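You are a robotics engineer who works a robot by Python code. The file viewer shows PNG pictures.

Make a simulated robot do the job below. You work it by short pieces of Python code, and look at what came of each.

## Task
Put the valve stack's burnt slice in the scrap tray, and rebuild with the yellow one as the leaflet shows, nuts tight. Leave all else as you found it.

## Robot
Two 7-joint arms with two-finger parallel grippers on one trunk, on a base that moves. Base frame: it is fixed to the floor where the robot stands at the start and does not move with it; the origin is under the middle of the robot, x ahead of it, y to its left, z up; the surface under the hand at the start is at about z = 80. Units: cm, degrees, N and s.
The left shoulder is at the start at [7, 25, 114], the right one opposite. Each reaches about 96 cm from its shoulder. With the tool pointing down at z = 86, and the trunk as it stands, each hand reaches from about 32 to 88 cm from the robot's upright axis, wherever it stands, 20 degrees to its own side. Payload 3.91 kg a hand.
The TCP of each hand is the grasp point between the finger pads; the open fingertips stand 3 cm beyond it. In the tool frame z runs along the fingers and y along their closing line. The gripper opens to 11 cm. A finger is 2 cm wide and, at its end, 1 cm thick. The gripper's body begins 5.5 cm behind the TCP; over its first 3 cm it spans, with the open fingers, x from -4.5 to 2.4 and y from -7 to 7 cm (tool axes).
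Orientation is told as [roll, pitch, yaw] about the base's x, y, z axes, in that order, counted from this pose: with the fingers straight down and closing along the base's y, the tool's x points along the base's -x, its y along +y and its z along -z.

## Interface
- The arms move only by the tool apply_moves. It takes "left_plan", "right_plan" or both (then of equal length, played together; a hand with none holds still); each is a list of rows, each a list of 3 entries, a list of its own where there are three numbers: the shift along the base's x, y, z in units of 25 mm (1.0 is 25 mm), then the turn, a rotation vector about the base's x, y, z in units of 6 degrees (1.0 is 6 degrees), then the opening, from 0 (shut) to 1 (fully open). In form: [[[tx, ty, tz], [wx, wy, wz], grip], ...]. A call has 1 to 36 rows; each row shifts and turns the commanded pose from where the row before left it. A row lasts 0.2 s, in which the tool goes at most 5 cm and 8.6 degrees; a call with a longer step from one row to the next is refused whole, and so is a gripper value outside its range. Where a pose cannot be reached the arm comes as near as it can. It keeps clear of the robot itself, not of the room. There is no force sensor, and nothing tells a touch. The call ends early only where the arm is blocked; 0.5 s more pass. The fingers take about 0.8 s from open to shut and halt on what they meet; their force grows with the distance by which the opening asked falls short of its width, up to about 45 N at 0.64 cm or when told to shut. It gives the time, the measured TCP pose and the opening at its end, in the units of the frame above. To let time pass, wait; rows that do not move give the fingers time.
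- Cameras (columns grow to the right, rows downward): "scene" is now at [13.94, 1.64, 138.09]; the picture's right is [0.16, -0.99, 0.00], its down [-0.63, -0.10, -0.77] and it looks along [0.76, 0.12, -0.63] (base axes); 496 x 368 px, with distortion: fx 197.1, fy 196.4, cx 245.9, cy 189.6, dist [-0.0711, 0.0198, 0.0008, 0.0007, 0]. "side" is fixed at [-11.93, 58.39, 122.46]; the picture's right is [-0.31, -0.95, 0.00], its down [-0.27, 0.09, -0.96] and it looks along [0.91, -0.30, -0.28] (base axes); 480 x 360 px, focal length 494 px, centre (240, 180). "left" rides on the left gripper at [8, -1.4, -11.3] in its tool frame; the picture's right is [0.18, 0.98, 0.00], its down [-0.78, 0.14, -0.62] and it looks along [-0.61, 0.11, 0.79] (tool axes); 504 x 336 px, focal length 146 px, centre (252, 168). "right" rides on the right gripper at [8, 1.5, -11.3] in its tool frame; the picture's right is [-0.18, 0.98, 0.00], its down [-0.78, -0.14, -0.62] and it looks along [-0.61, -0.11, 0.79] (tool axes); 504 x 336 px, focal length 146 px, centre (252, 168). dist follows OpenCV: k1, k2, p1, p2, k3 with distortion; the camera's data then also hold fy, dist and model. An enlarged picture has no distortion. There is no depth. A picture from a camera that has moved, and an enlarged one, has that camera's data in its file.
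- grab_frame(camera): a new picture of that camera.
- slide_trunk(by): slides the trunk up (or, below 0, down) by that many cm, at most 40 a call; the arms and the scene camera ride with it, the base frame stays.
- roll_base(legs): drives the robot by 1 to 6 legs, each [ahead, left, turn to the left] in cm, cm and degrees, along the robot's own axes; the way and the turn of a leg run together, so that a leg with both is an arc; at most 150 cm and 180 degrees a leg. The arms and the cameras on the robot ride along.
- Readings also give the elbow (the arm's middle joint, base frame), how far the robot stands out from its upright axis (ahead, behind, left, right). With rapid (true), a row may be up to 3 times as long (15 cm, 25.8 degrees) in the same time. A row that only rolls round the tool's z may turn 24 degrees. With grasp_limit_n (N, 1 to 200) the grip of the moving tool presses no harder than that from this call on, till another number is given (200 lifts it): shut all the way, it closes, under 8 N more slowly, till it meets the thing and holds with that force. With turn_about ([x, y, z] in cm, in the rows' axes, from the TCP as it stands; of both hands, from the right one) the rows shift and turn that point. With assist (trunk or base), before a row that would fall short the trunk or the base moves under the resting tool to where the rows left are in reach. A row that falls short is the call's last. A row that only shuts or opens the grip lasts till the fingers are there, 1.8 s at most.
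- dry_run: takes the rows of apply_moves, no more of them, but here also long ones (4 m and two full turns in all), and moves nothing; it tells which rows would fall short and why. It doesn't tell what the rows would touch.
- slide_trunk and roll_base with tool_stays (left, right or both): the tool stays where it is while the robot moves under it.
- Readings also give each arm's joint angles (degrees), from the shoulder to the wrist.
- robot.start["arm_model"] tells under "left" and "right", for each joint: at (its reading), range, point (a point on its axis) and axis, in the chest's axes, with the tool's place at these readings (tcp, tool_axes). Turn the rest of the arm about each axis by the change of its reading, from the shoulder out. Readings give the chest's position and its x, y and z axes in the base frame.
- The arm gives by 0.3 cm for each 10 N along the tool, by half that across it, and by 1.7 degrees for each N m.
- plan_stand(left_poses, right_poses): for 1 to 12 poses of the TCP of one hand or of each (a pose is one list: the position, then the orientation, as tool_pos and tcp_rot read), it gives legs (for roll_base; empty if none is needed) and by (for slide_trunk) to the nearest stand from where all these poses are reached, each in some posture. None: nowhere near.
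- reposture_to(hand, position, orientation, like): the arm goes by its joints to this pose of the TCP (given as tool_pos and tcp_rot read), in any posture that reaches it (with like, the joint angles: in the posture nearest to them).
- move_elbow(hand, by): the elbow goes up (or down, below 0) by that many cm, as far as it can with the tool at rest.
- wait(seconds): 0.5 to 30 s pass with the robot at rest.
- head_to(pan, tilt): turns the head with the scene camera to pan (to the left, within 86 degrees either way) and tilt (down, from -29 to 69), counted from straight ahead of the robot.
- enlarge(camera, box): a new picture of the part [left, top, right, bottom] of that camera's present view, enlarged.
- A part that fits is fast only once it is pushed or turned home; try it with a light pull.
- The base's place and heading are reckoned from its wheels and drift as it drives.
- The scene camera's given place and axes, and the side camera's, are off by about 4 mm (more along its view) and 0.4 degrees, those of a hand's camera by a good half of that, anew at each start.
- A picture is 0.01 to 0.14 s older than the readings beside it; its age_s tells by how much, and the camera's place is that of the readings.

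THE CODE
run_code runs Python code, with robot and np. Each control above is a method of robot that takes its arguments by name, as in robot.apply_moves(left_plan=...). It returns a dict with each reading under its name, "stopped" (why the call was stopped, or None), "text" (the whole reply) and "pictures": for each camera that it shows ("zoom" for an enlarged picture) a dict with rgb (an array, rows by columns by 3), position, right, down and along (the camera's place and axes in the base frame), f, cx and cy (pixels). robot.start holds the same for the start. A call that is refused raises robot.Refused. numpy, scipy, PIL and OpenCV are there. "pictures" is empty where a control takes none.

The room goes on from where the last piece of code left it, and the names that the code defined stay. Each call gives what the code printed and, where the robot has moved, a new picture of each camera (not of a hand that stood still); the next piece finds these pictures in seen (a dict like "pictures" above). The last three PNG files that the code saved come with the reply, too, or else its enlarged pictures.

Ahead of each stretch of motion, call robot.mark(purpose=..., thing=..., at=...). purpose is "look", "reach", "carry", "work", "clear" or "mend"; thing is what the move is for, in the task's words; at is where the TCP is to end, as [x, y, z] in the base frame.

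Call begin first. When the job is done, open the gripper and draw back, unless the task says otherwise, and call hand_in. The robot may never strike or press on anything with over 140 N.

Request:
begin()

```text
The code runs in /workdir/runs/start0.
time_s: 0.0
left_tool_pos: [34.2, 49.46, 117.65]
left_tcp_rot: [-0.1, 0.1, 0.0]
left_opening: 10.99
left_joint angles: [30.9, 120.1, -11.4, 118.8, 123.3, -95.9, 19.5]
left_elbow: [-1.03, 59.55, 131.89]
right_tool_pos: [57.6, 5.19, 118.74]
right_tcp_rot: [0.0, 0.0, 0.0]
right_opening: 10.98
right_joint angles: [104.7, 6.6, -73.8, 76.2, -79.4, 110.3, -106.4]
right_elbow: [45.64, -27.6, 124.63]
trunk travel left (down, up): [-57.5, 36.5]
robot x, y, heading: [-0.04, 0.17, 0.1]
stands out: [62.4, 29.0, 68.3, 35.2]
chest position: [0.32, 0.24, 113.88]
chest axes: [[1.0, 0.0, -0.0029], [0.0, 1.0, -0.0018], [0.0029, 0.0018, 1.0]]
head pan, tilt: [9.2, 39.2]
at 0 s; pictures: scene, right, left, side
```

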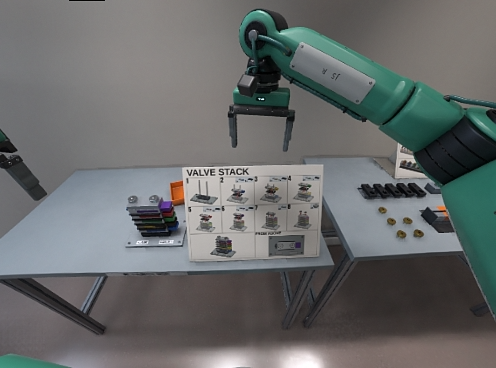

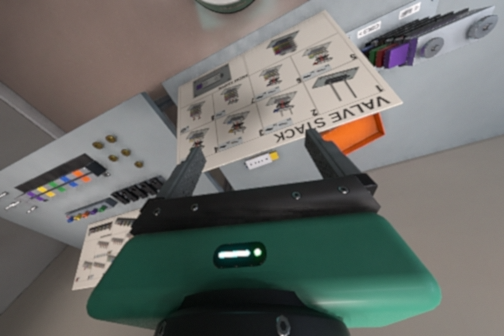

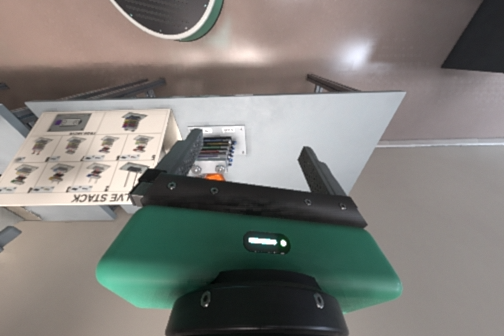

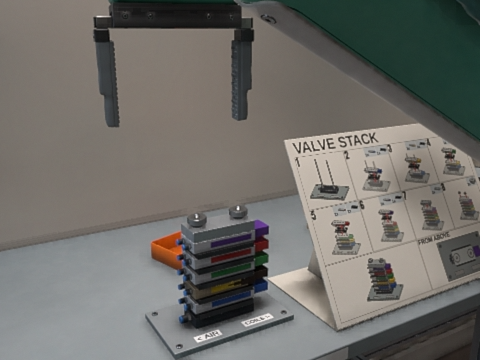

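```python
from PIL import Image
import cv2, json
print(robot.start.keys())
def save(p,name):
    Image.fromarray(p['rgb']).save(name)
r=robot.enlarge(camera='scene',box=[180,160,330,270]); z1=r['pictures']['zoom']; print(z1['rgb'].shape, {k:v for k,v in z1.items() if k!='rgb'})
r=robot.enlarge(camera='side',box=[140,190,300,360]); z2=r['pictures']['zoom']
r=robot.enlarge(camera='scene',box=[115,175,200,255]); z3=r['pictures']['zoom']
```

```text
dict_keys(['stopped', 'text', 'time_s', 'left_tool_pos', 'left_tcp_rot', 'left_opening', 'left_joint angles', 'left_elbow', 'right_tool_pos', 'right_tcp_rot', 'right_opening', 'right_joint angles', 'right_elbow', 'trunk travel left (down, up)', 'robot x, y, heading', 'stands out', 'chest position', 'chest axes', 'head pan, tilt', 'pictures', 'arm_model'])
(369, 496, 3) {'position': array([ 13.94,   1.64, 138.09]), 'right': array([ 0.1603, -0.9871,  0.0013]), 'down': array([-0.6264, -0.1028, -0.7727]), 'along': array([ 0.7628,  0.123 , -0.6348]), 'f': 638.4, 'cx': 217.5, 'cy': 99.7, 'age_s': 0.018}
at 0 s; pictures: 002_zoom.png, 003_zoom.png, 004_zoom.png
```

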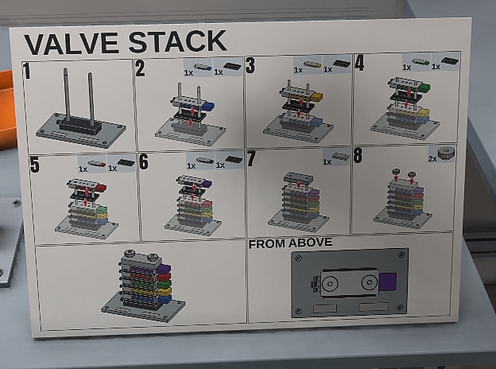

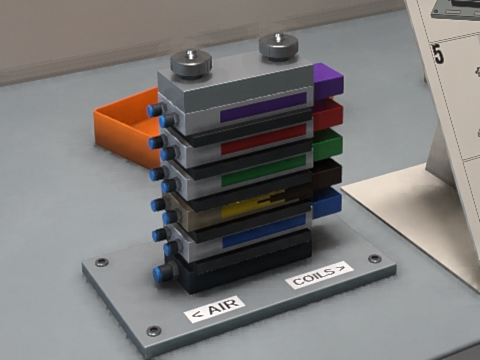

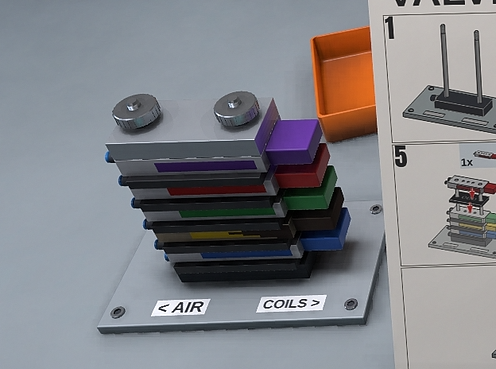

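```python
def zoom(cam,box,name=None,scale=2):
    z=robot.enlarge(camera=cam,box=box)['pictures']['zoom']
    if name:
        im=Image.fromarray(z['rgb']); im=im.resize((im.width*scale,im.height*scale),Image.LANCZOS); im.save(name)
    return z
zoom('scene',[185,172,260,234],'a.png')
zoom('scene',[250,172,325,234],'b.png')
zoom('scene',[200,222,322,265],'c.png')
```

```text
at 0 s; pictures: a.png, b.png, c.png
```

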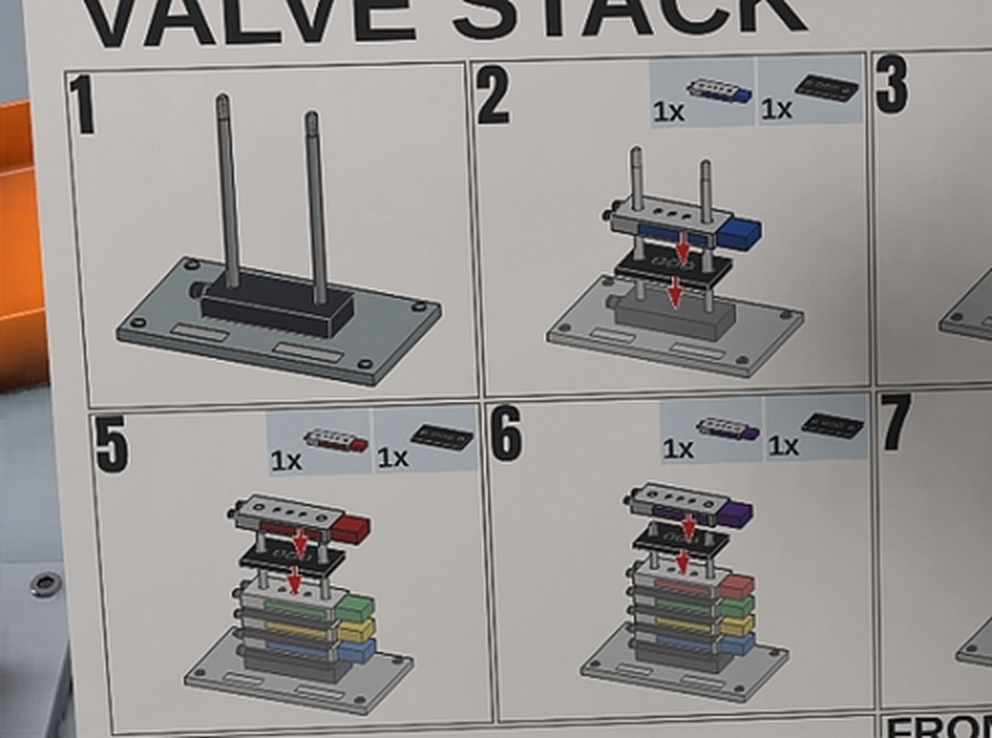

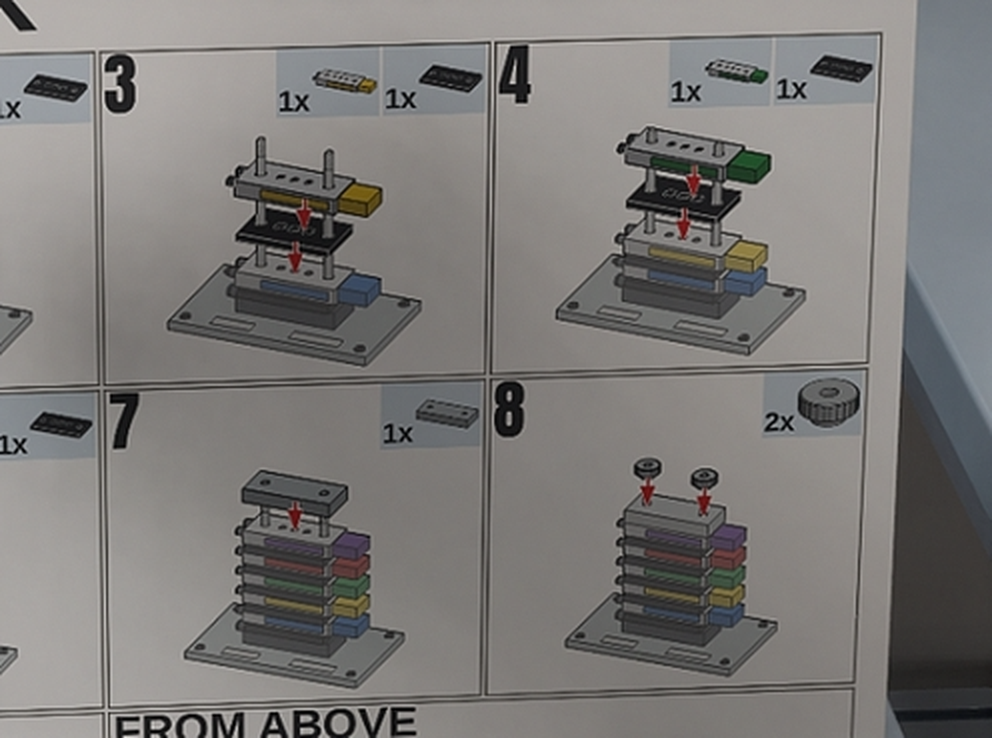

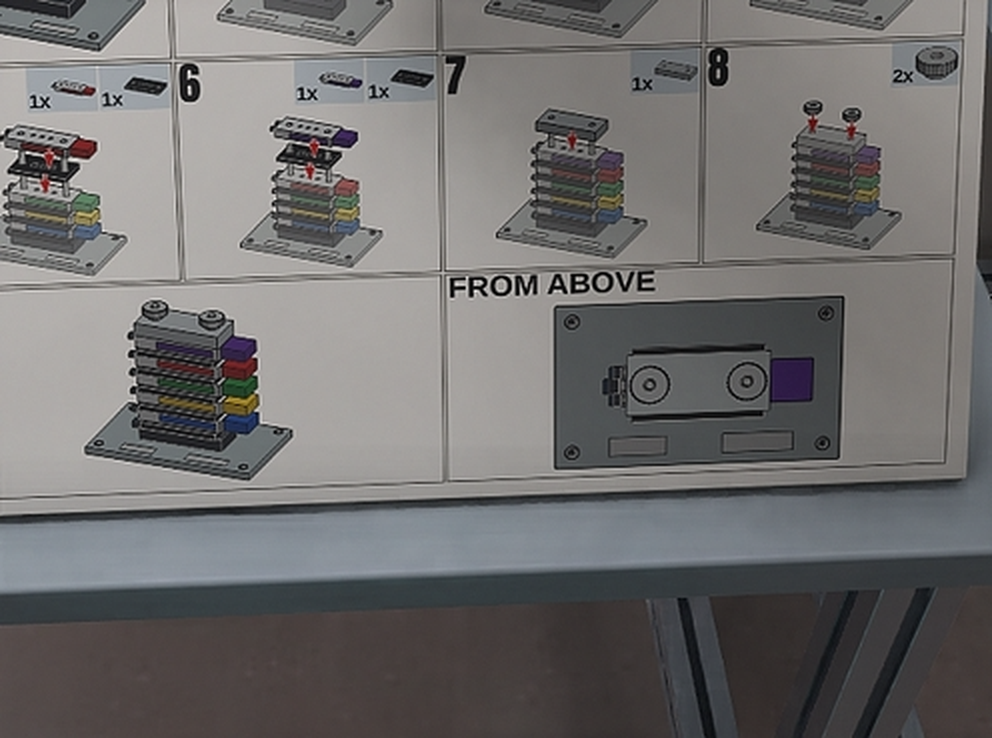

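```python
zr1=zoom('right',[220,90,400,210],'a.png')
zr2=zoom('right',[350,0,504,100],'b.png')
zl1=zoom('left',[150,100,290,195],'c.png')
for c in ['scene','side','left','right']:
    p=robot.start['pictures'][c]; print(c,{k:v for k,v in p.items() if k!='rgb'})
print(robot.start['arm_model'])
```

```text
scene {'position': array([ 13.94,   1.64, 138.09]), 'right': array([ 0.1603, -0.9871,  0.0013]), 'down': array([-0.6264, -0.1028, -0.7727]), 'along': array([ 0.7628,  0.123 , -0.6348]), 'f': 197.1, 'cx': 245.9, 'cy': 189.6, 'fy': 196.4, 'dist': array([-0.0711,  0.0198,  0.0008,  0.0007,  0.    ]), 'model': 'radial', 'age_s': 0.018}
side {'position': array([-11.93,  58.39, 122.46]), 'right': array([-0.3099, -0.9508,  0.    ]), 'down': array([-0.268 ,  0.0874, -0.9595]), 'along': array([ 0.9122, -0.2974, -0.2818]), 'f': 494.5, 'cx': 240.0, 'cy': 180.0, 'age_s': 0.031}
left {'position': array([ 26.07,  47.91, 128.89]), 'right': array([-1.804e-01,  9.836e-01, -7.000e-04]), 'down': array([0.7753, 0.1426, 0.6153]), 'along': array([ 0.6053,  0.1104, -0.7882]), 'f': 145.9, 'cx': 252.0, 'cy': 168.0, 'age_s': 0.016}
right {'position': array([ 49.54,   6.63, 129.96]), 'right': array([ 0.1786,  0.9839, -0.0012]), 'down': array([ 0.7761, -0.1401,  0.6149]), 'along': array([ 0.6049, -0.1107, -0.7886]), 'f': 145.9, 'cx': 252.0, 'cy': 168.0, 'age_s': 0.019}
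{'left': {'at': [30.93, 120.08, -11.42, 118.85, 123.33, -95.87, 19.49], 'range': [[-66.0, 170.0], [-23.0, 147.0], [-147.0, 147.0], [2.0, 144.0], [-164.0, 164.0], [-115.0, 115.0], [-172.0, 172.0]], 'point': [[6.67, 17.23, 0.08], [6.67, 24.79, 0.1], [3.56, 35.16, 5.27], [-1.83, 59.57, 18.05], [9.71, 57.26, 20.42], [33.3, 48.94, 23.12], [33.34, 48.96, 17.62]], 'axis': [[0.0, -1.0, -0.0018], [0.8563, -0.0009, 0.5165], [0.2588, -0.8646, -0.4307], [0.2686, 0.4928, -0.8277], [-0.9376, 0.3308, -0.1073], [-0.3322, -0.9432, -0.0055], [-0.0067, -0.0035, 1.0]], 'slides': [False, False, False, False, False, False, False], 'tcp': [33.43, 49.01, 4.12], 'tool_axes': [[-1.0, -0.0015, -0.0067], [-0.0015, 1.0, 0.0035], [0.0067, 0.0035, -1.0]]}, 'right': {'at': [104.67, 6.59, -73.83, 76.19, -79.44, 110.32, -106.44], 'range': [[-66.0, 170.0], [-23.0, 147.0], [-147.0, 147.0], [2.0, 144.0], [-164.0, 164.0], [-115.0, 115.0], [-172.0, 172.0]], 'point': [[6.67, -17.65, 0.02], [6.67, -25.21, 0.01], [18.19, -26.59, 3.06], [45.15, -27.91, 10.77], [50.11, -17.95, 15.28], [56.74, 4.65, 24.12], [56.77, 4.67, 18.62]], 'axis': [[0.0, -1.0, -0.0018], [0.2561, 0.0018, -0.9666], [0.9603, -0.1152, 0.2542], [-0.2769, -0.2784, 0.9197], [0.2635, 0.8985, 0.3512], [-0.9592, 0.2828, -0.0039], [0.005, 0.0029, -1.0]], 'slides': [False, False, False, False, False, False, False], 'tcp': [56.84, 4.71, 5.12], 'tool_axes': [[-1.0, -0.0001, -0.005], [-0.0002, 1.0, 0.0029], [0.005, 0.0029, -1.0]]}}
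at 0 s; pictures: a.png, b.png, c.png
```

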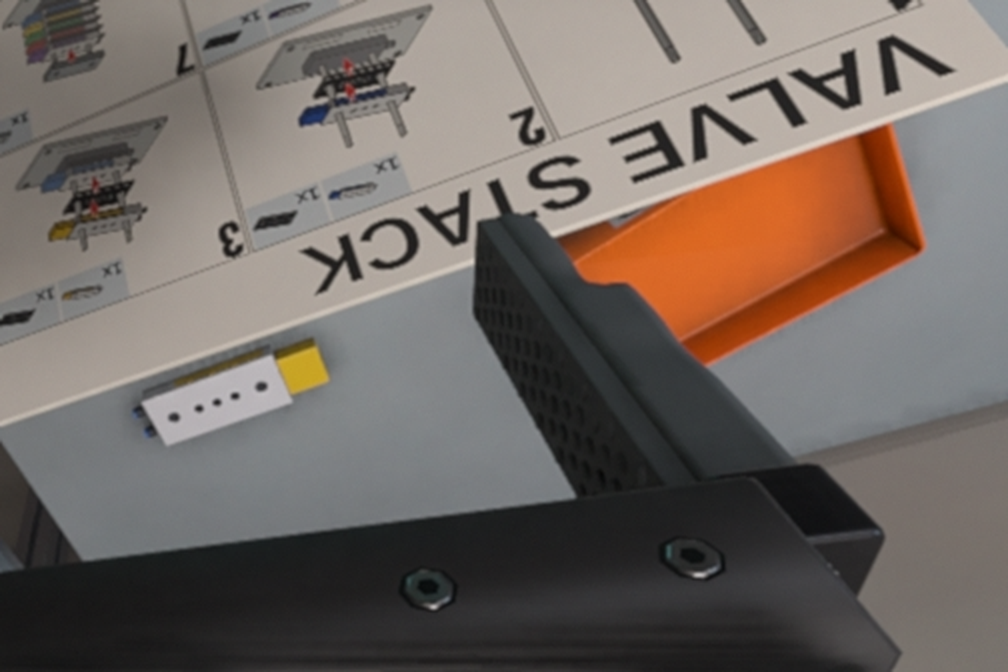

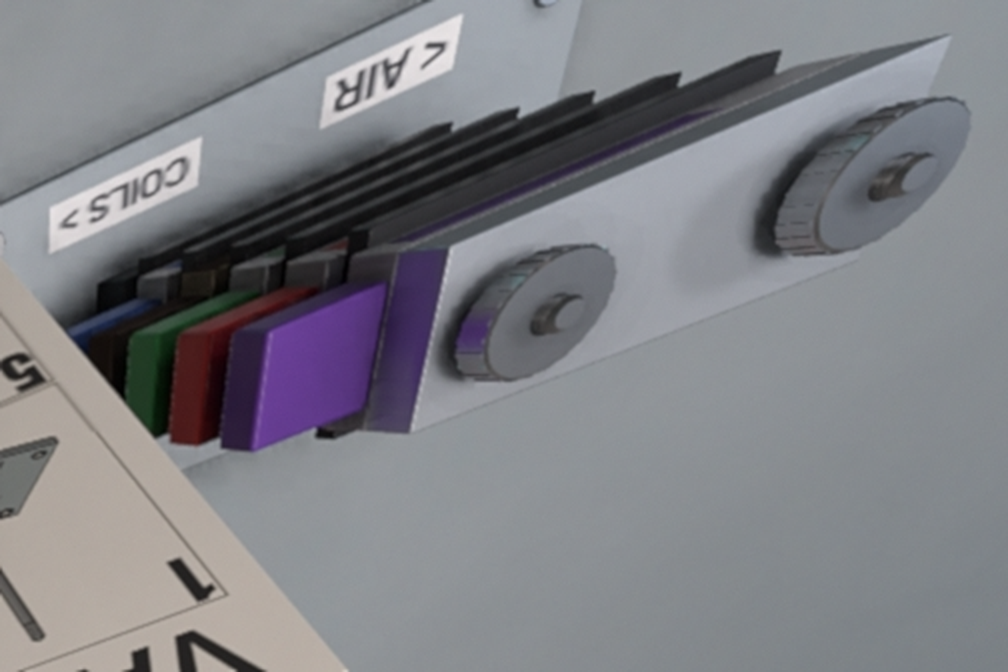

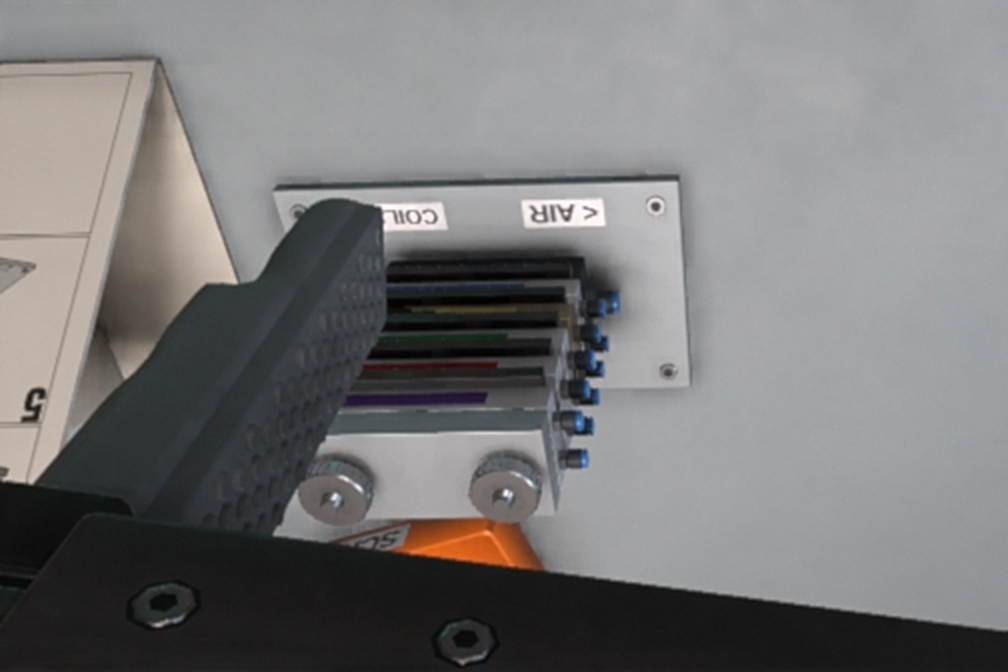

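```python
def ray(p,u,v):
    if 'dist' in p:
        K=np.array([[p['f'],0,p['cx']],[0,p['fy'],p['cy']],[0,0,1]])
        x,y=cv2.undistortPoints(np.array([[[u,v]]],float),K,np.array(p['dist'],float))[0,0]
    else:
        x=(u-p['cx'])/p['f']; y=(v-p['cy'])/p['f']
    d=np.array(p['along'])+x*np.array(p['right'])+y*np.array(p['down'])
    return np.array(p['position'],float),d/np.linalg.norm(d)
def atz(p,u,v,z):
    o,d=ray(p,u,v); return o+d*(z-o[2])/d[2]
def tri(*obs):
    A=np.zeros((3,3));b=np.zeros(3);rs=[]
    for p,u,v in obs:
        o,d=ray(p,u,v);M=np.eye(3)-np.outer(d,d);A+=M;b+=M@o;rs.append((o,M))
    X=np.linalg.solve(A,b)
    return X,[round(float(np.linalg.norm(M@(X-o))),2) for o,M in rs]
def proj(p,X):
    X=np.array(X,float)-np.array(p['position'])
    x=X@np.array(p['right']);y=X@np.array(p['down']);z=X@np.array(p['along'])
    x=x/z;y=y/z
    if 'dist' in p:
        k1,k2,p1,p2,k3=p['dist'];r2=x*x+y*y;s=1+k1*r2+k2*r2*r2+k3*r2**3
        x,y=x*s+2*p1*x*y+p2*(r2+2*x*x),y*s+p1*(r2+2*y*y)+2*p2*x*y
        return np.array([p['cx']+p['f']*x,p['cy']+p['fy']*y]).T
    return np.array([p['cx']+p['f']*x,p['cy']+p['f']*y]).T
np.set_printoptions(precision=2,suppress=True)
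zs1=zoom('scene',[118,188,190,250],'a.png')
zd1=zoom('side',[165,195,285,285],'b.png')
zd2=zoom('side',[165,260,285,350],'c.png')
```

```text
at 0 s; pictures: a.png, b.png, c.png
```

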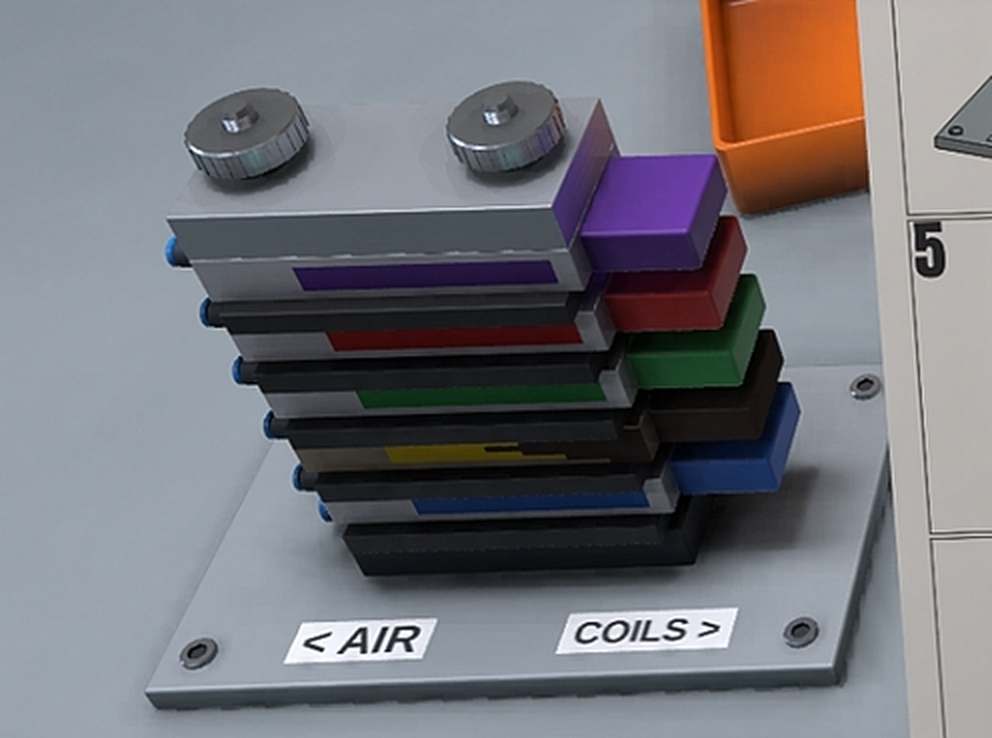

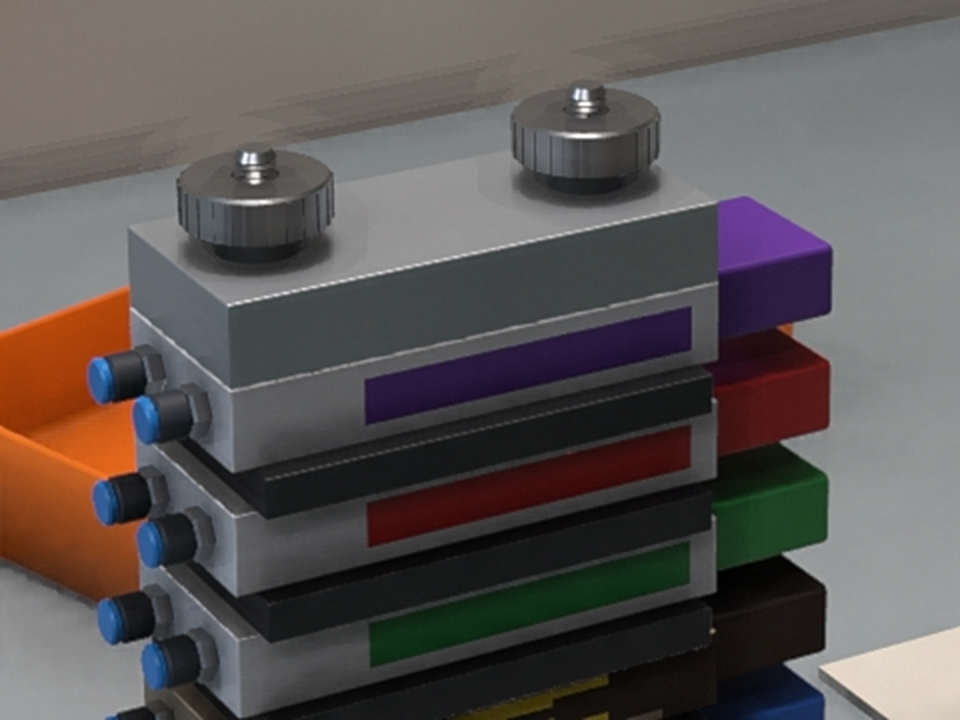

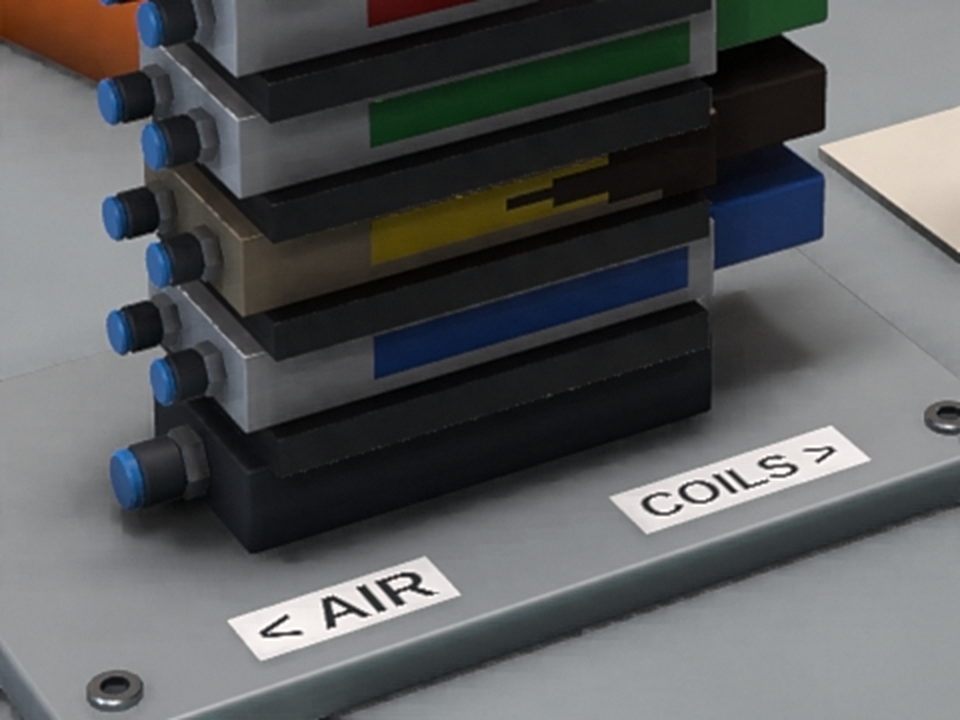

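```python
def O(p,u,v,s=2): return (p,(u+.5)/s-.5,(v+.5)/s-.5)
pts={
'rodL':[O(zs1,233,108),O(zd1,256,149),O(zr2,918,172),O(zl1,505,502)],
'rodR':[O(zs1,497,101),O(zd1,587,85),O(zr2,568,312),O(zl1,332,503)],
'plateFL':[O(zs1,167,216),O(zd1,230,304),O(zr2,949,36),O(zl1,542,430)],
'plateFR':[O(zs1,553,206),O(zd1,717,204),O(zr2,449,248)],
'plateBL':[O(zd1,128,229),O(zl1,556,514),O(zr2,858,259)],
'plateBR':[O(zs1,598,98),O(zr2,411,432)],
'plateFLbot':[O(zs1,188,260),O(zd1,232,390)],
'purpFLbot':[O(zs1,207,302),O(zd1,234,472)],
'baseFLbot':[O(zs1,364,575),O(zd2,252,552)],
'baseFRbot':[O(zs1,695,563),O(zd2,710,408)],
'screwFL':[O(zs1,198,651),O(zd2,115,686),O(zl1,655,207)],
'screwFR':[O(zs1,800,630),O(zd2,948,413)],
'purpcoilFRtop':[O(zs1,692,233),O(zd1,832,249),O(zr2,268,329)],
}
for k,v in pts.items():
    print(k,*tri(*v), '| scene+side' , tri(*v[:2])[0])
```

```text
rodL [52.53 43.89 98.16] [0.13, 0.1, 0.27, 0.24] | scene+side [52.34 43.85 98.29]
rodR [53.96 37.25 98.08] [0.08, 0.12, 0.26, 0.32] | scene+side [53.84 37.21 98.23]
plateFL [50.15 44.93 96.31] [0.15, 0.07, 0.25, 0.2] | scene+side [49.97 44.92 96.43]
plateFR [52.33 35.29 96.2 ] [0.13, 0.1, 0.13] | scene+side [52.12 35.27 96.29]
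plateBL [54.44 45.78 96.21] [0.03, 0.24, 0.27] | scene+side [54.06 45.77 96.33]
plateBR [56.76 36.55 95.89] [0.01, 0.01] | scene+side [56.76 36.55 95.89]
plateFLbot [49.9  44.94 94.86] [0.05, 0.05] | scene+side [49.9  44.94 94.86]
purpFLbot [49.81 44.96 93.35] [0.04, 0.04] | scene+side [49.81 44.96 93.35]
baseFLbot [49.93 44.88 81.32] [0.02, 0.02] | scene+side [49.93 44.88 81.32]
baseFRbot [52.09 35.24 81.2 ] [0.06, 0.06] | scene+side [52.09 35.24 81.2 ]
screwFL [46.58 48.02 81.45] [0.05, 0.08, 0.11] | scene+side [46.57 48.08 81.42]
screwFR [50.26 30.99 81.32] [0.09, 0.09] | scene+side [50.26 30.99 81.32]
purpcoilFRtop [53.53 32.47 94.49] [0.09, 0.06, 0.1] | scene+side [53.4  32.45 94.54]
at 0 s; pictures: none, as the robot has not moved
```

```python
zs2=zoom('scene',[0,120,340,300],'a.png')
zr3=zoom('right',[235,140,290,180],'b.png')
zd3=zoom('side',[240,110,480,360],'c.png')
```

```text
at 0 s; pictures: a.png, b.png, c.png
```

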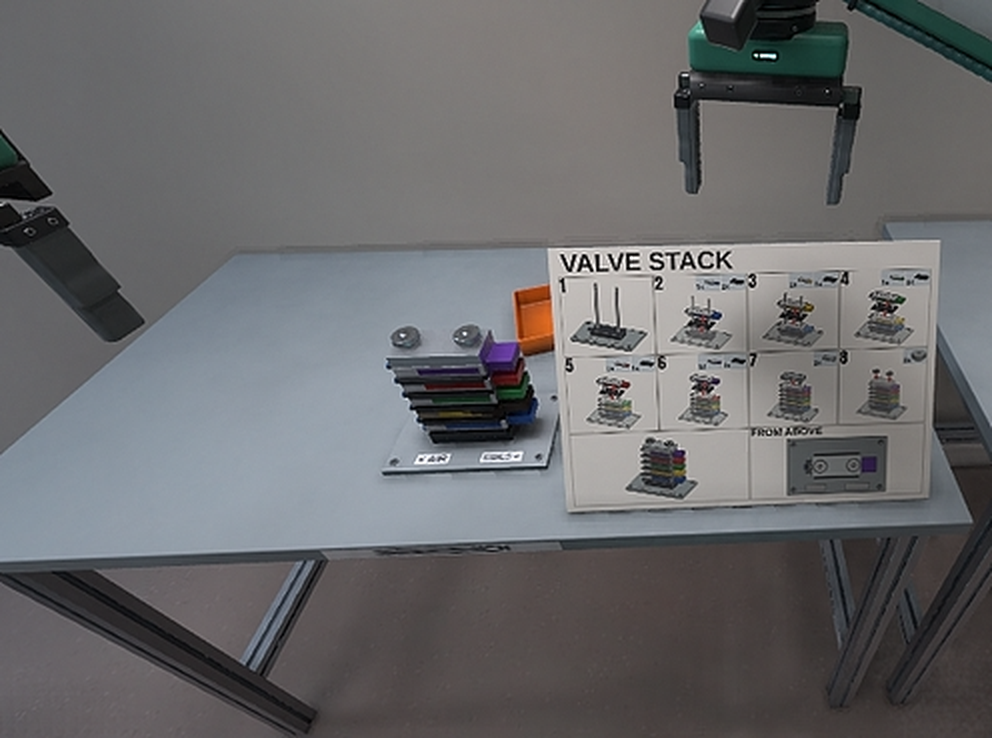

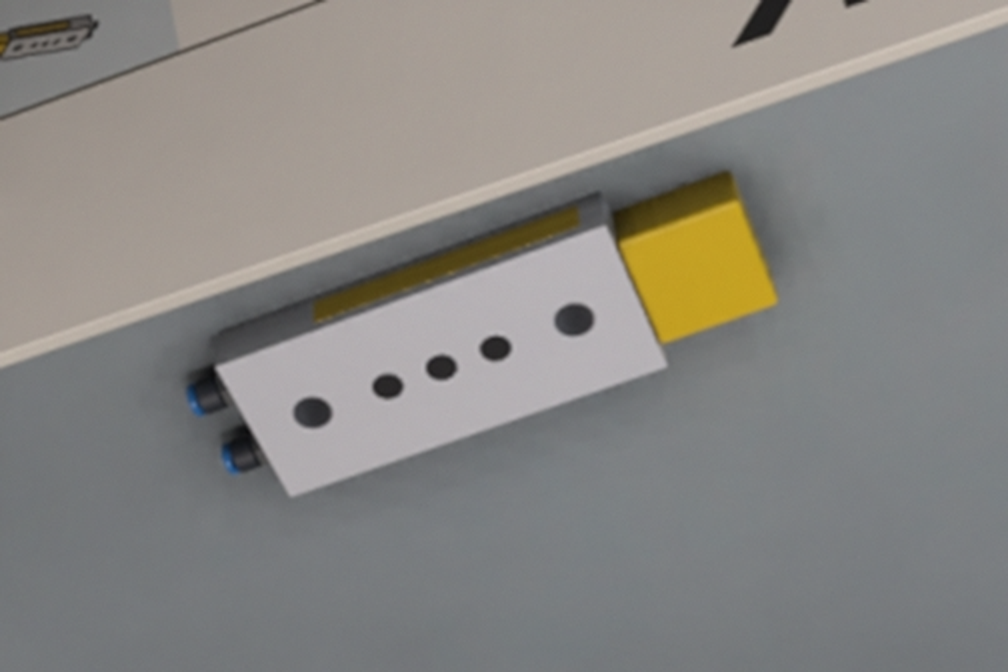

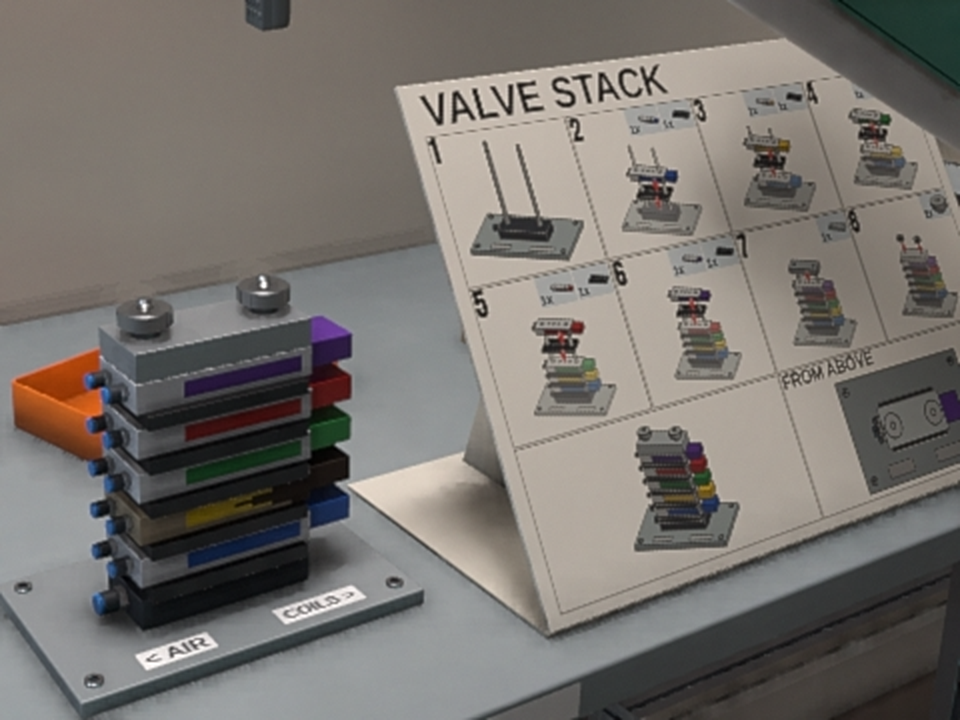

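```python
zg1=zoom('side',[70,0,270,140],'a.png')
zg2=zoom('scene',[205,40,325,160],'b.png')
zg3=zoom('right',[150,0,420,200],'c.png')
```

```text
at 0 s; pictures: a.png, b.png, c.png
```

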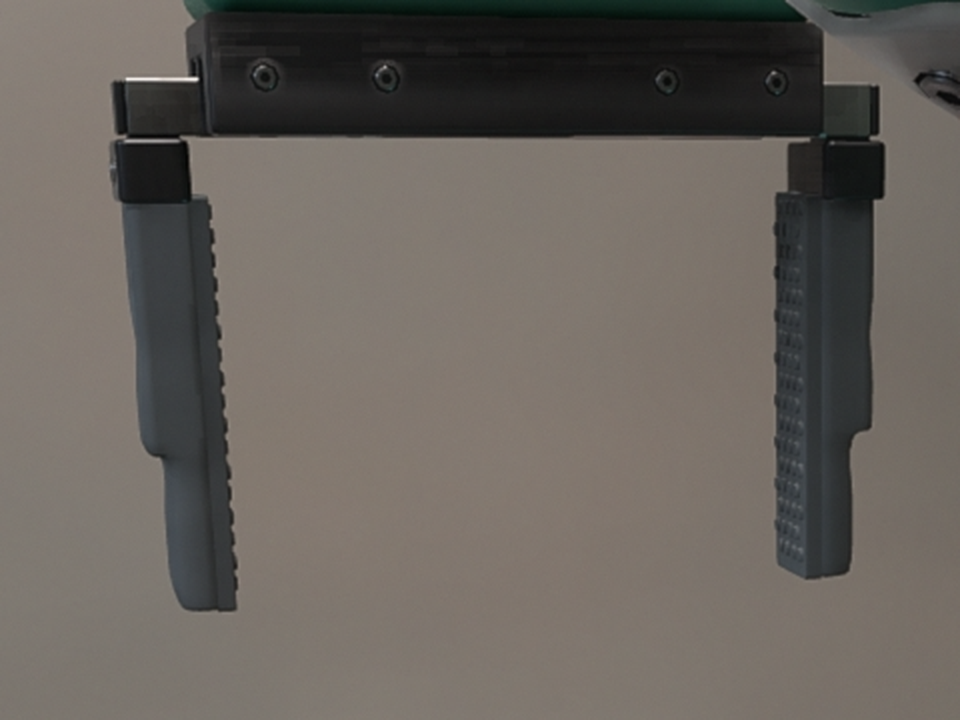

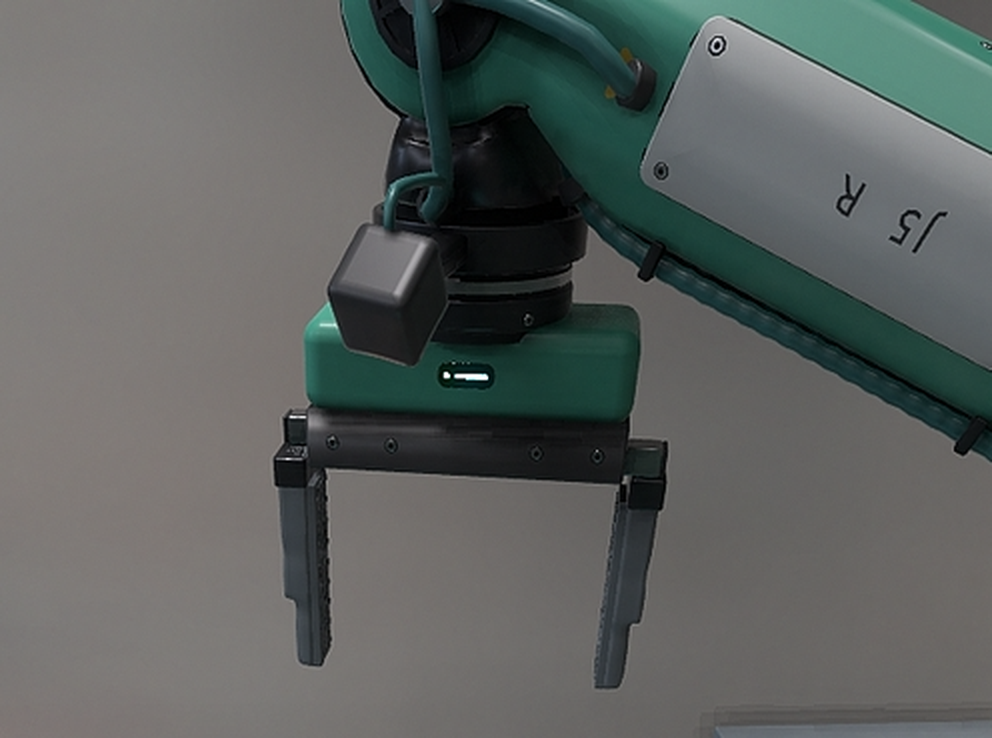

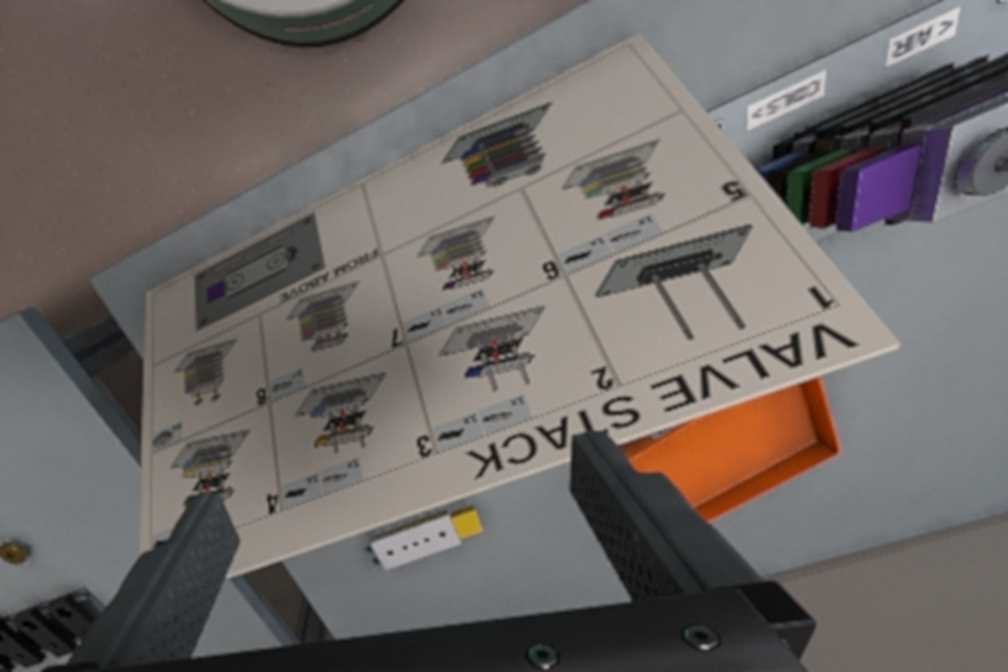

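```python
pts={
'leafTL':[O(zs2,548,248),O(zd3,396,86),O(zg3,900,347)],
'leafBL':[O(zs2,568,513),O(zd3,548,634),O(zg3,639,35)],
'leafBR':[O(zs2,929,498),O(zg3,147,292)],
'tableFR':[O(zs2,972,523),O(zg3,92,277)],
'trayBLtop':[O(zs2,514,291),O(zd3,14,378),O(zr1,923,248)],
'fingerL_tipcorner':[O(zg1,778,565),O(zg2,595,686)],
}
for k,v in pts.items(): print(k,*tri(*v))
zt=80.4
print('leafTR',atz(*O(zs2,940,240),105.6))
for n,(u,v) in dict(FL=(0,563),FR=(972,523),BL=(238,254),B2=(545,247)).items(): print('table',n,atz(*O(zs2,u,v),zt))
for n,(u,v) in dict(c1=(215,366),c2=(606,225),c3=(667,366),c4=(291,497),h1=(312,412),h2=(574,319),k1=(736,200),k2=(777,301),h1a=(293,415),h1b=(332,409)).items(): print('yellow',n,atz(*O(zr3,u,v),zt+1.5))
for n,(u,v) in dict(BL=(923,248),BR=(705,365),L=(890,125),R=(560,240)).items(): print('tray',n,atz(*O(zr1,u,v),84))
print('tray FL top',atz(*O(zs1,718,143),84), 'FL bot',atz(*O(zs1,742,215),zt))
print('leaf foot',atz(*O(zd3,349,485),zt))
```

```text
leafTL [ 59.22  27.96 106.52] [0.13, 0.1, 0.11]
leafBL [44.44 24.87 80.29] [0.31, 0.2, 0.16]
leafBR [ 53.22 -16.8   79.69] [0.05, 0.05]
tableFR [ 51.28 -21.6   78.77] [0.01, 0.01]
trayBLtop [78.59 47.21 83.73] [0.14, 0.08, 0.1]
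fingerL_tipcorner [118.82   6.88  92.38] [13.0, 13.0]
leafTR [ 69.15 -13.88 105.6 ]
table FL [28.77 82.41 80.4 ]
table FR [ 50.25 -20.95  80.4 ]
table BL [ 84.93 107.61  80.4 ]
table B2 [96.79 50.65 80.4 ]
yellow c1 [82.77 -2.22 81.9 ]
yellow c2 [80.47  7.47 81.9 ]
yellow c3 [84.7   8.48 81.9 ]
yellow c4 [87.06 -1.18 81.9 ]
yellow h1 [84.54 -0.18 81.9 ]
yellow h2 [82.95  6.44 81.9 ]
yellow k1 [80.33 10.48 81.9 ]
yellow k2 [83.29 11.21 81.9 ]
yellow h1a [84.55 -0.65 81.9 ]
yellow h1b [84.54  0.32 81.9 ]
tray BL [78.51 46.92 84.  ]
tray BR [85.   35.74 84.  ]
tray L [70.33 42.44 84.  ]
tray R [74.08 25.32 84.  ]
tray FL top [67.28 41.04 84.  ] FL bot [67.33 41.05 80.4 ]
leaf foot [63.   28.72 80.4 ]
at 0 s; pictures: none, as the robot has not moved
```

```python
from scipy.spatial.transform import Rotation as Rot
from scipy.optimize import least_squares
AM=robot.start['arm_model']
R0=np.diag([-1.,1,-1])
def rpy2R(r): return Rot.from_euler('xyz',r,degrees=True).as_matrix()@R0
def R2rpy(R): return Rot.from_matrix(R@R0.T).as_euler('xyz',degrees=True)
def Rz(a): return Rot.from_euler('z',a,degrees=True).as_matrix()
def fk(h,q):
    m=AM[h]; R=np.eye(3); t=np.zeros(3); P=[]
    for i in range(7):
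        p=np.array(m['point'][i]); a=np.array(m['axis'][i]); a=a/np.linalg.norm(a)
        P.append(R@p+t)
        Ri=Rot.from_rotvec(a*np.radians(q[i]-m['at'][i])).as_matrix()
        t=R@(p-Ri@p)+t; R=R@Ri
    return R@np.array(m['tcp'])+t, R@np.array(m['tool_axes']).T, np.array(P)
def ik_all(h,p,R,n=40,seed=0):
    rng=np.random.default_rng(seed); lo,hi=np.array(AM[h]['range']).T; out=[]
    for k in range(n):
        q0=rng.uniform(lo+5,hi-5)
        def f(q):
            a,b,_=fk(h,q); return np.r_[a-p,Rot.from_matrix(b@R.T).as_rotvec()*20]
        s=least_squares(f,q0,bounds=(lo,hi),max_nfev=60)
        if s.cost<1e-3: out.append(s.x)
    return out
# table frame: w (into table), s (to the left)
A=12.4
def tilted(yaw,th):
    # yaw as for a vertical tool; body leans away from camera side by th
    return Rz(yaw)@R0@Rot.from_euler('y',th,degrees=True).as_matrix()
print(tilted(90,45))
def test(h,stand,zc,pw,Rw,n=25):
    w,s,hd=stand
    Rc=Rz(hd); c=np.array([w,s,zc])
    sol=ik_all(h,Rc.T@(np.array(pw)-c),Rc.T@Rw,n)
    res=[]
    for q in sol:
        P=fk(h,q)[2]@Rc.T+c
        res.append((P[3][2],q,P[3]))
    res.sort(key=lambda x:-x[0])
    for r in res[::max(1,len(res)//5)]: print('   ',np.round(r[1]),'elbow',np.round(r[2]))
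    if not res: print('   none')
def tcp_from_tip(tip,R): return np.array(tip)-3*R[:,2]
for stand,zc in [((13,12,0),122)]:
    print(stand,zc)
    Rw=tilted(-90,35); print('R yellow pick'); test('right',stand,zc,tcp_from_tip([82.5,-16.9,81.2],Rw),Rw)
    Rw=tilted(90,35); print('R yellow place'); test('right',stand,zc,tcp_from_tip([60.7,30.2,87.2],Rw),Rw)
    print('R yellow above'); test('right',stand,zc,tcp_from_tip([60.7,30.2,101],Rw),Rw)
    Rw=tilted(90,40); print('L stack'); test('left',stand,zc,tcp_from_tip([60.7,29.2,87.2],Rw),Rw)
zb=zoom('left',[90,0,250,107],'a.png')
```

```text
[[-0.   -1.   -0.  ]
 [-0.71  0.   -0.71]
 [ 0.71  0.   -0.71]]
(13, 12, 0) 122
R yellow pick
    [  86.  -10.  125.   60.   97.   85. -144.] elbow [ 59.  -8. 118.]
    [  83.  -12.  117.   60.  104.   89. -143.] elbow [ 59.  -7. 116.]
    [  78.   41. -108.   60.  -45.   59.  -91.] elbow [ 50. -38. 115.]
    [ 72.  42. -93.  60. 124. -63.  93.] elbow [ 49. -39. 112.]
    [ 62.  41. -74.  60. -71.  70. -83.] elbow [ 48. -38. 108.]
    [  54.  -10.   56.   60.  162.  112. -122.] elbow [ 53.  -8. 100.]
    [ 42.  24. -16.  60.  64. -96.  95.] elbow [ 46. -29.  96.]
R yellow place
   none
R yellow above
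   none
L stack
    [  96.   57. -127.  114.  -60.   30.  -62.] elbow [ 43.  69. 123.]
    [  77.   62. -103.  114.  -73.   40.  -54.] elbow [ 40.  71. 117.]
    [ 43.  59. -61. 114. -86.  58. -50.] elbow [ 35.  70. 107.]
    [ 39.  58. -56. 114. -88.  61. -49.] elbow [ 35.  70. 105.]
    [ 29.  53. -43. 114. -92.  69. -50.] elbow [ 33.  68. 101.]
    [  12.   20.   -5.  114. -115.  106.  -58.] elbow [29. 51. 86.]
    [  12.   19.   -4.  114. -116.  107.  -59.] elbow [29. 50. 85.]
    [  11.   11.    2.  114.   58. -115.  117.] elbow [30. 44. 84.]
at 0 s; pictures: a.png
```

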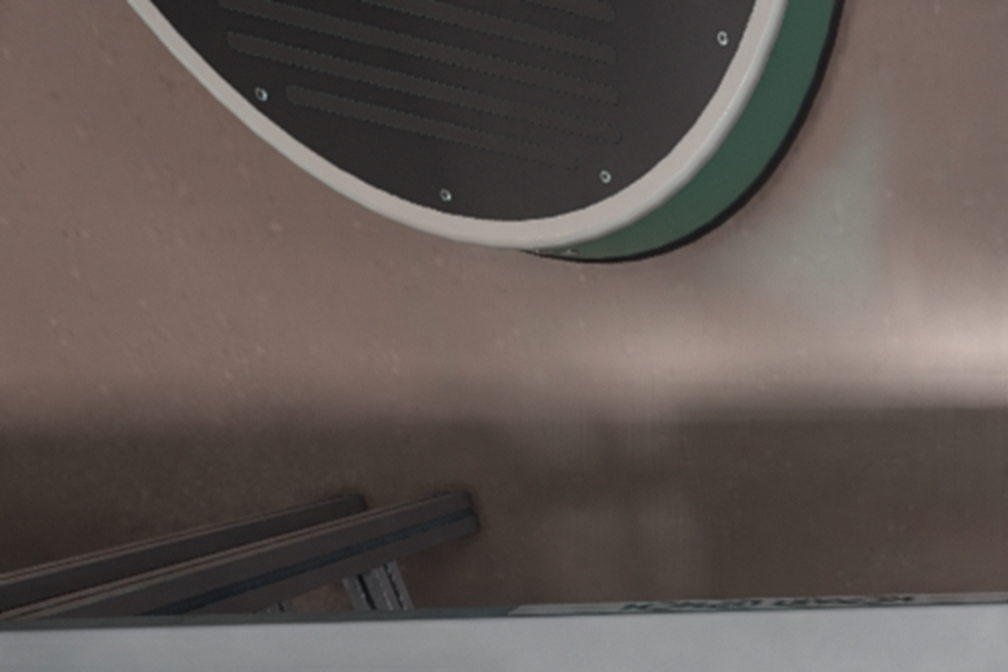

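```python
print('base rim',[np.linalg.norm(atz(*O(zb,u,v),0)[:2]) for u,v in [(600,263),(720,225),(800,120)]])
P=np.array(AM['right']['point']); print(np.linalg.norm(P[3]-P[1]),np.linalg.norm(P[5]-P[3]))
def ikq(h,p,R,q0,elb=None):
    lo,hi=np.array(AM[h]['range']).T
    def f(q):
        a,b,PP=fk(h,q); return np.r_[a-p,Rot.from_matrix(b@R.T).as_rotvec()*20,0.003*(q[5]),0.002*(q-q0)]
    s=least_squares(f,np.clip(q0,lo+1,hi-1),bounds=(lo,hi),max_nfev=100)
    return s.x,np.linalg.norm(s.fun[:6])
def one(h,stand,zc,pw,Rw,q0):
    w,s,hd=stand; Rc=Rz(hd); c=np.array([w,s,zc])
    q,e=ikq(h,Rc.T@(np.array(pw)-c),Rc.T@Rw,np.array(q0,float))
    P=fk(h,q)[2]@Rc.T+c
    return f"{np.round(q)} e={e:.2f} elb={np.round(P[3])} wr={np.round(P[5])}"
for stand,zc in [((14,20,0),126),((14,20,15),126),((14,15,20),126),((14,25,10),130)]:
    print(stand,zc)
    for th,s0 in [(35,2),(25,3.3)]:
        Rw=tilted(-90,th); print(' pick ',one('right',stand,zc,tcp_from_tip([82.5,-14.9-s0,81.2],Rw),Rw,[80,30,-100,60,-60,80,-90]))
        Rw=tilted(90,th); print(' place',one('right',stand,zc,tcp_from_tip([60.7,28.2+s0,87.2],Rw),Rw,[95,0,-90,60,-80,90,130]))
        print(' above',one('right',stand,zc,tcp_from_tip([60.7,28.2+s0,101],Rw),Rw,[95,0,-90,60,-80,90,130]))
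```

```text
base rim [np.float64(27.86885792060355), np.float64(27.102977770163925), np.float64(26.662470265303266)]
40.04719715535657 37.05002294196321
(14, 20, 0) 126
 pick  [  74.   43. -109.   49.  -39.   63. -104.] e=0.00 elb=[ 50. -31. 117.] wr=[ 82. -30.  99.]
 place [  68.  -15.  -98.   67. -111.  115.  172.] e=1.05 elb=[ 56.   7. 112.] wr=[ 61.  43. 105.]
 above [ 112.  -23. -125.   77.  -58.   91.  172.] e=0.33 elb=[ 55.  12. 139.] wr=[ 61.  43. 119.]
 pick  [  80.   43. -117.   55.  -46.   58.  -96.] e=0.00 elb=[ 51. -31. 120.] wr=[ 82. -27. 101.]
 place [  62.  -11.  -87.   74. -122.  115.  172.] e=0.42 elb=[ 55.   4. 108.] wr=[ 61.  41. 107.]
 above [ 119.  -23. -129.   81.  -50.   76.  170.] e=0.00 elb=[ 53.  12. 143.] wr=[ 61.  41. 121.]
(14, 20, 15) 126
 pick  [  72.   67. -109.   65.  -38.   56. -104.] e=0.00 elb=[ 52. -33. 120.] wr=[ 82. -30.  99.]
 place [  67.    4.  -93.   79. -109.  115.  172.] e=4.60 elb=[ 63.   6. 111.] wr=[ 63.  43. 105.]
 above [ 126.  -20. -145.   91.  -38.   73.  170.] e=0.00 elb=[ 53.  19. 147.] wr=[ 61.  43. 119.]
 pick  [  80.   67. -117.   69.  -49.   53.  -94.] e=0.00 elb=[ 53. -33. 122.] wr=[ 82. -27. 101.]
 place [  58.    8.  -79.   87. -121.  115.  172.] e=3.69 elb=[ 61.   3. 105.] wr=[ 63.  40. 107.]
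 above [ 127.  -14. -141.   95.  -41.   65.  172.] e=0.00 elb=[ 55.  16. 148.] wr=[ 61.  41. 121.]
(14, 15, 20) 126
 pick  [  72.   73. -110.   73.  -39.   50.  -99.] e=0.00 elb=[ 54. -37. 121.] wr=[ 82. -30.  99.]
 place [  68.    2.  -92.   72. -107.  115.  172.] e=4.95 elb=[ 63.   7. 111.] wr=[ 64.  44. 104.]
 above [ 123.  -19. -145.   86.  -37.   76.  172.] e=0.00 elb=[ 54.  18. 145.] wr=[ 61.  43. 119.]
 pick  [  80.   73. -117.   77.  -53.   48.  -87.] e=0.00 elb=[ 54. -37. 123.] wr=[ 82. -27. 101.]
 place [  57.    6.  -76.   82. -122.  115.  172.] e=4.17 elb=[ 62.   3. 105.] wr=[ 63.  40. 106.]
 above [ 126.  -15. -144.   90.  -37.   67.  172.] e=0.00 elb=[ 55.  16. 147.] wr=[ 61.  41. 121.]
(14, 25, 10) 130
 pick  [  66.   56. -105.   47.  -35.   63. -113.] e=0.00 elb=[ 52. -27. 120.] wr=[ 82. -30.  99.]
 place [  61.    5.  -91.   82. -118.  115.  172.] e=3.03 elb=[ 60.   6. 111.] wr=[ 62.  42. 105.]
 above [ 123.  -22. -147.   93.  -42.   68.  170.] e=0.00 elb=[ 53.  22. 149.] wr=[ 61.  43. 119.]
 pick  [  72.   57. -113.   54.  -43.   57. -105.] e=0.00 elb=[ 52. -27. 122.] wr=[ 82. -27. 101.]
 place [  53.    8.  -80.   88. -128.  115.  172.] e=1.79 elb=[ 57.   3. 107.] wr=[ 62.  40. 107.]
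 above [ 124.  -16. -143.   97.  -45.   60.  172.] e=0.00 elb=[ 55.  19. 150.] wr=[ 61.  41. 121.]
at 0 s; pictures: none, as the robot has not moved
```

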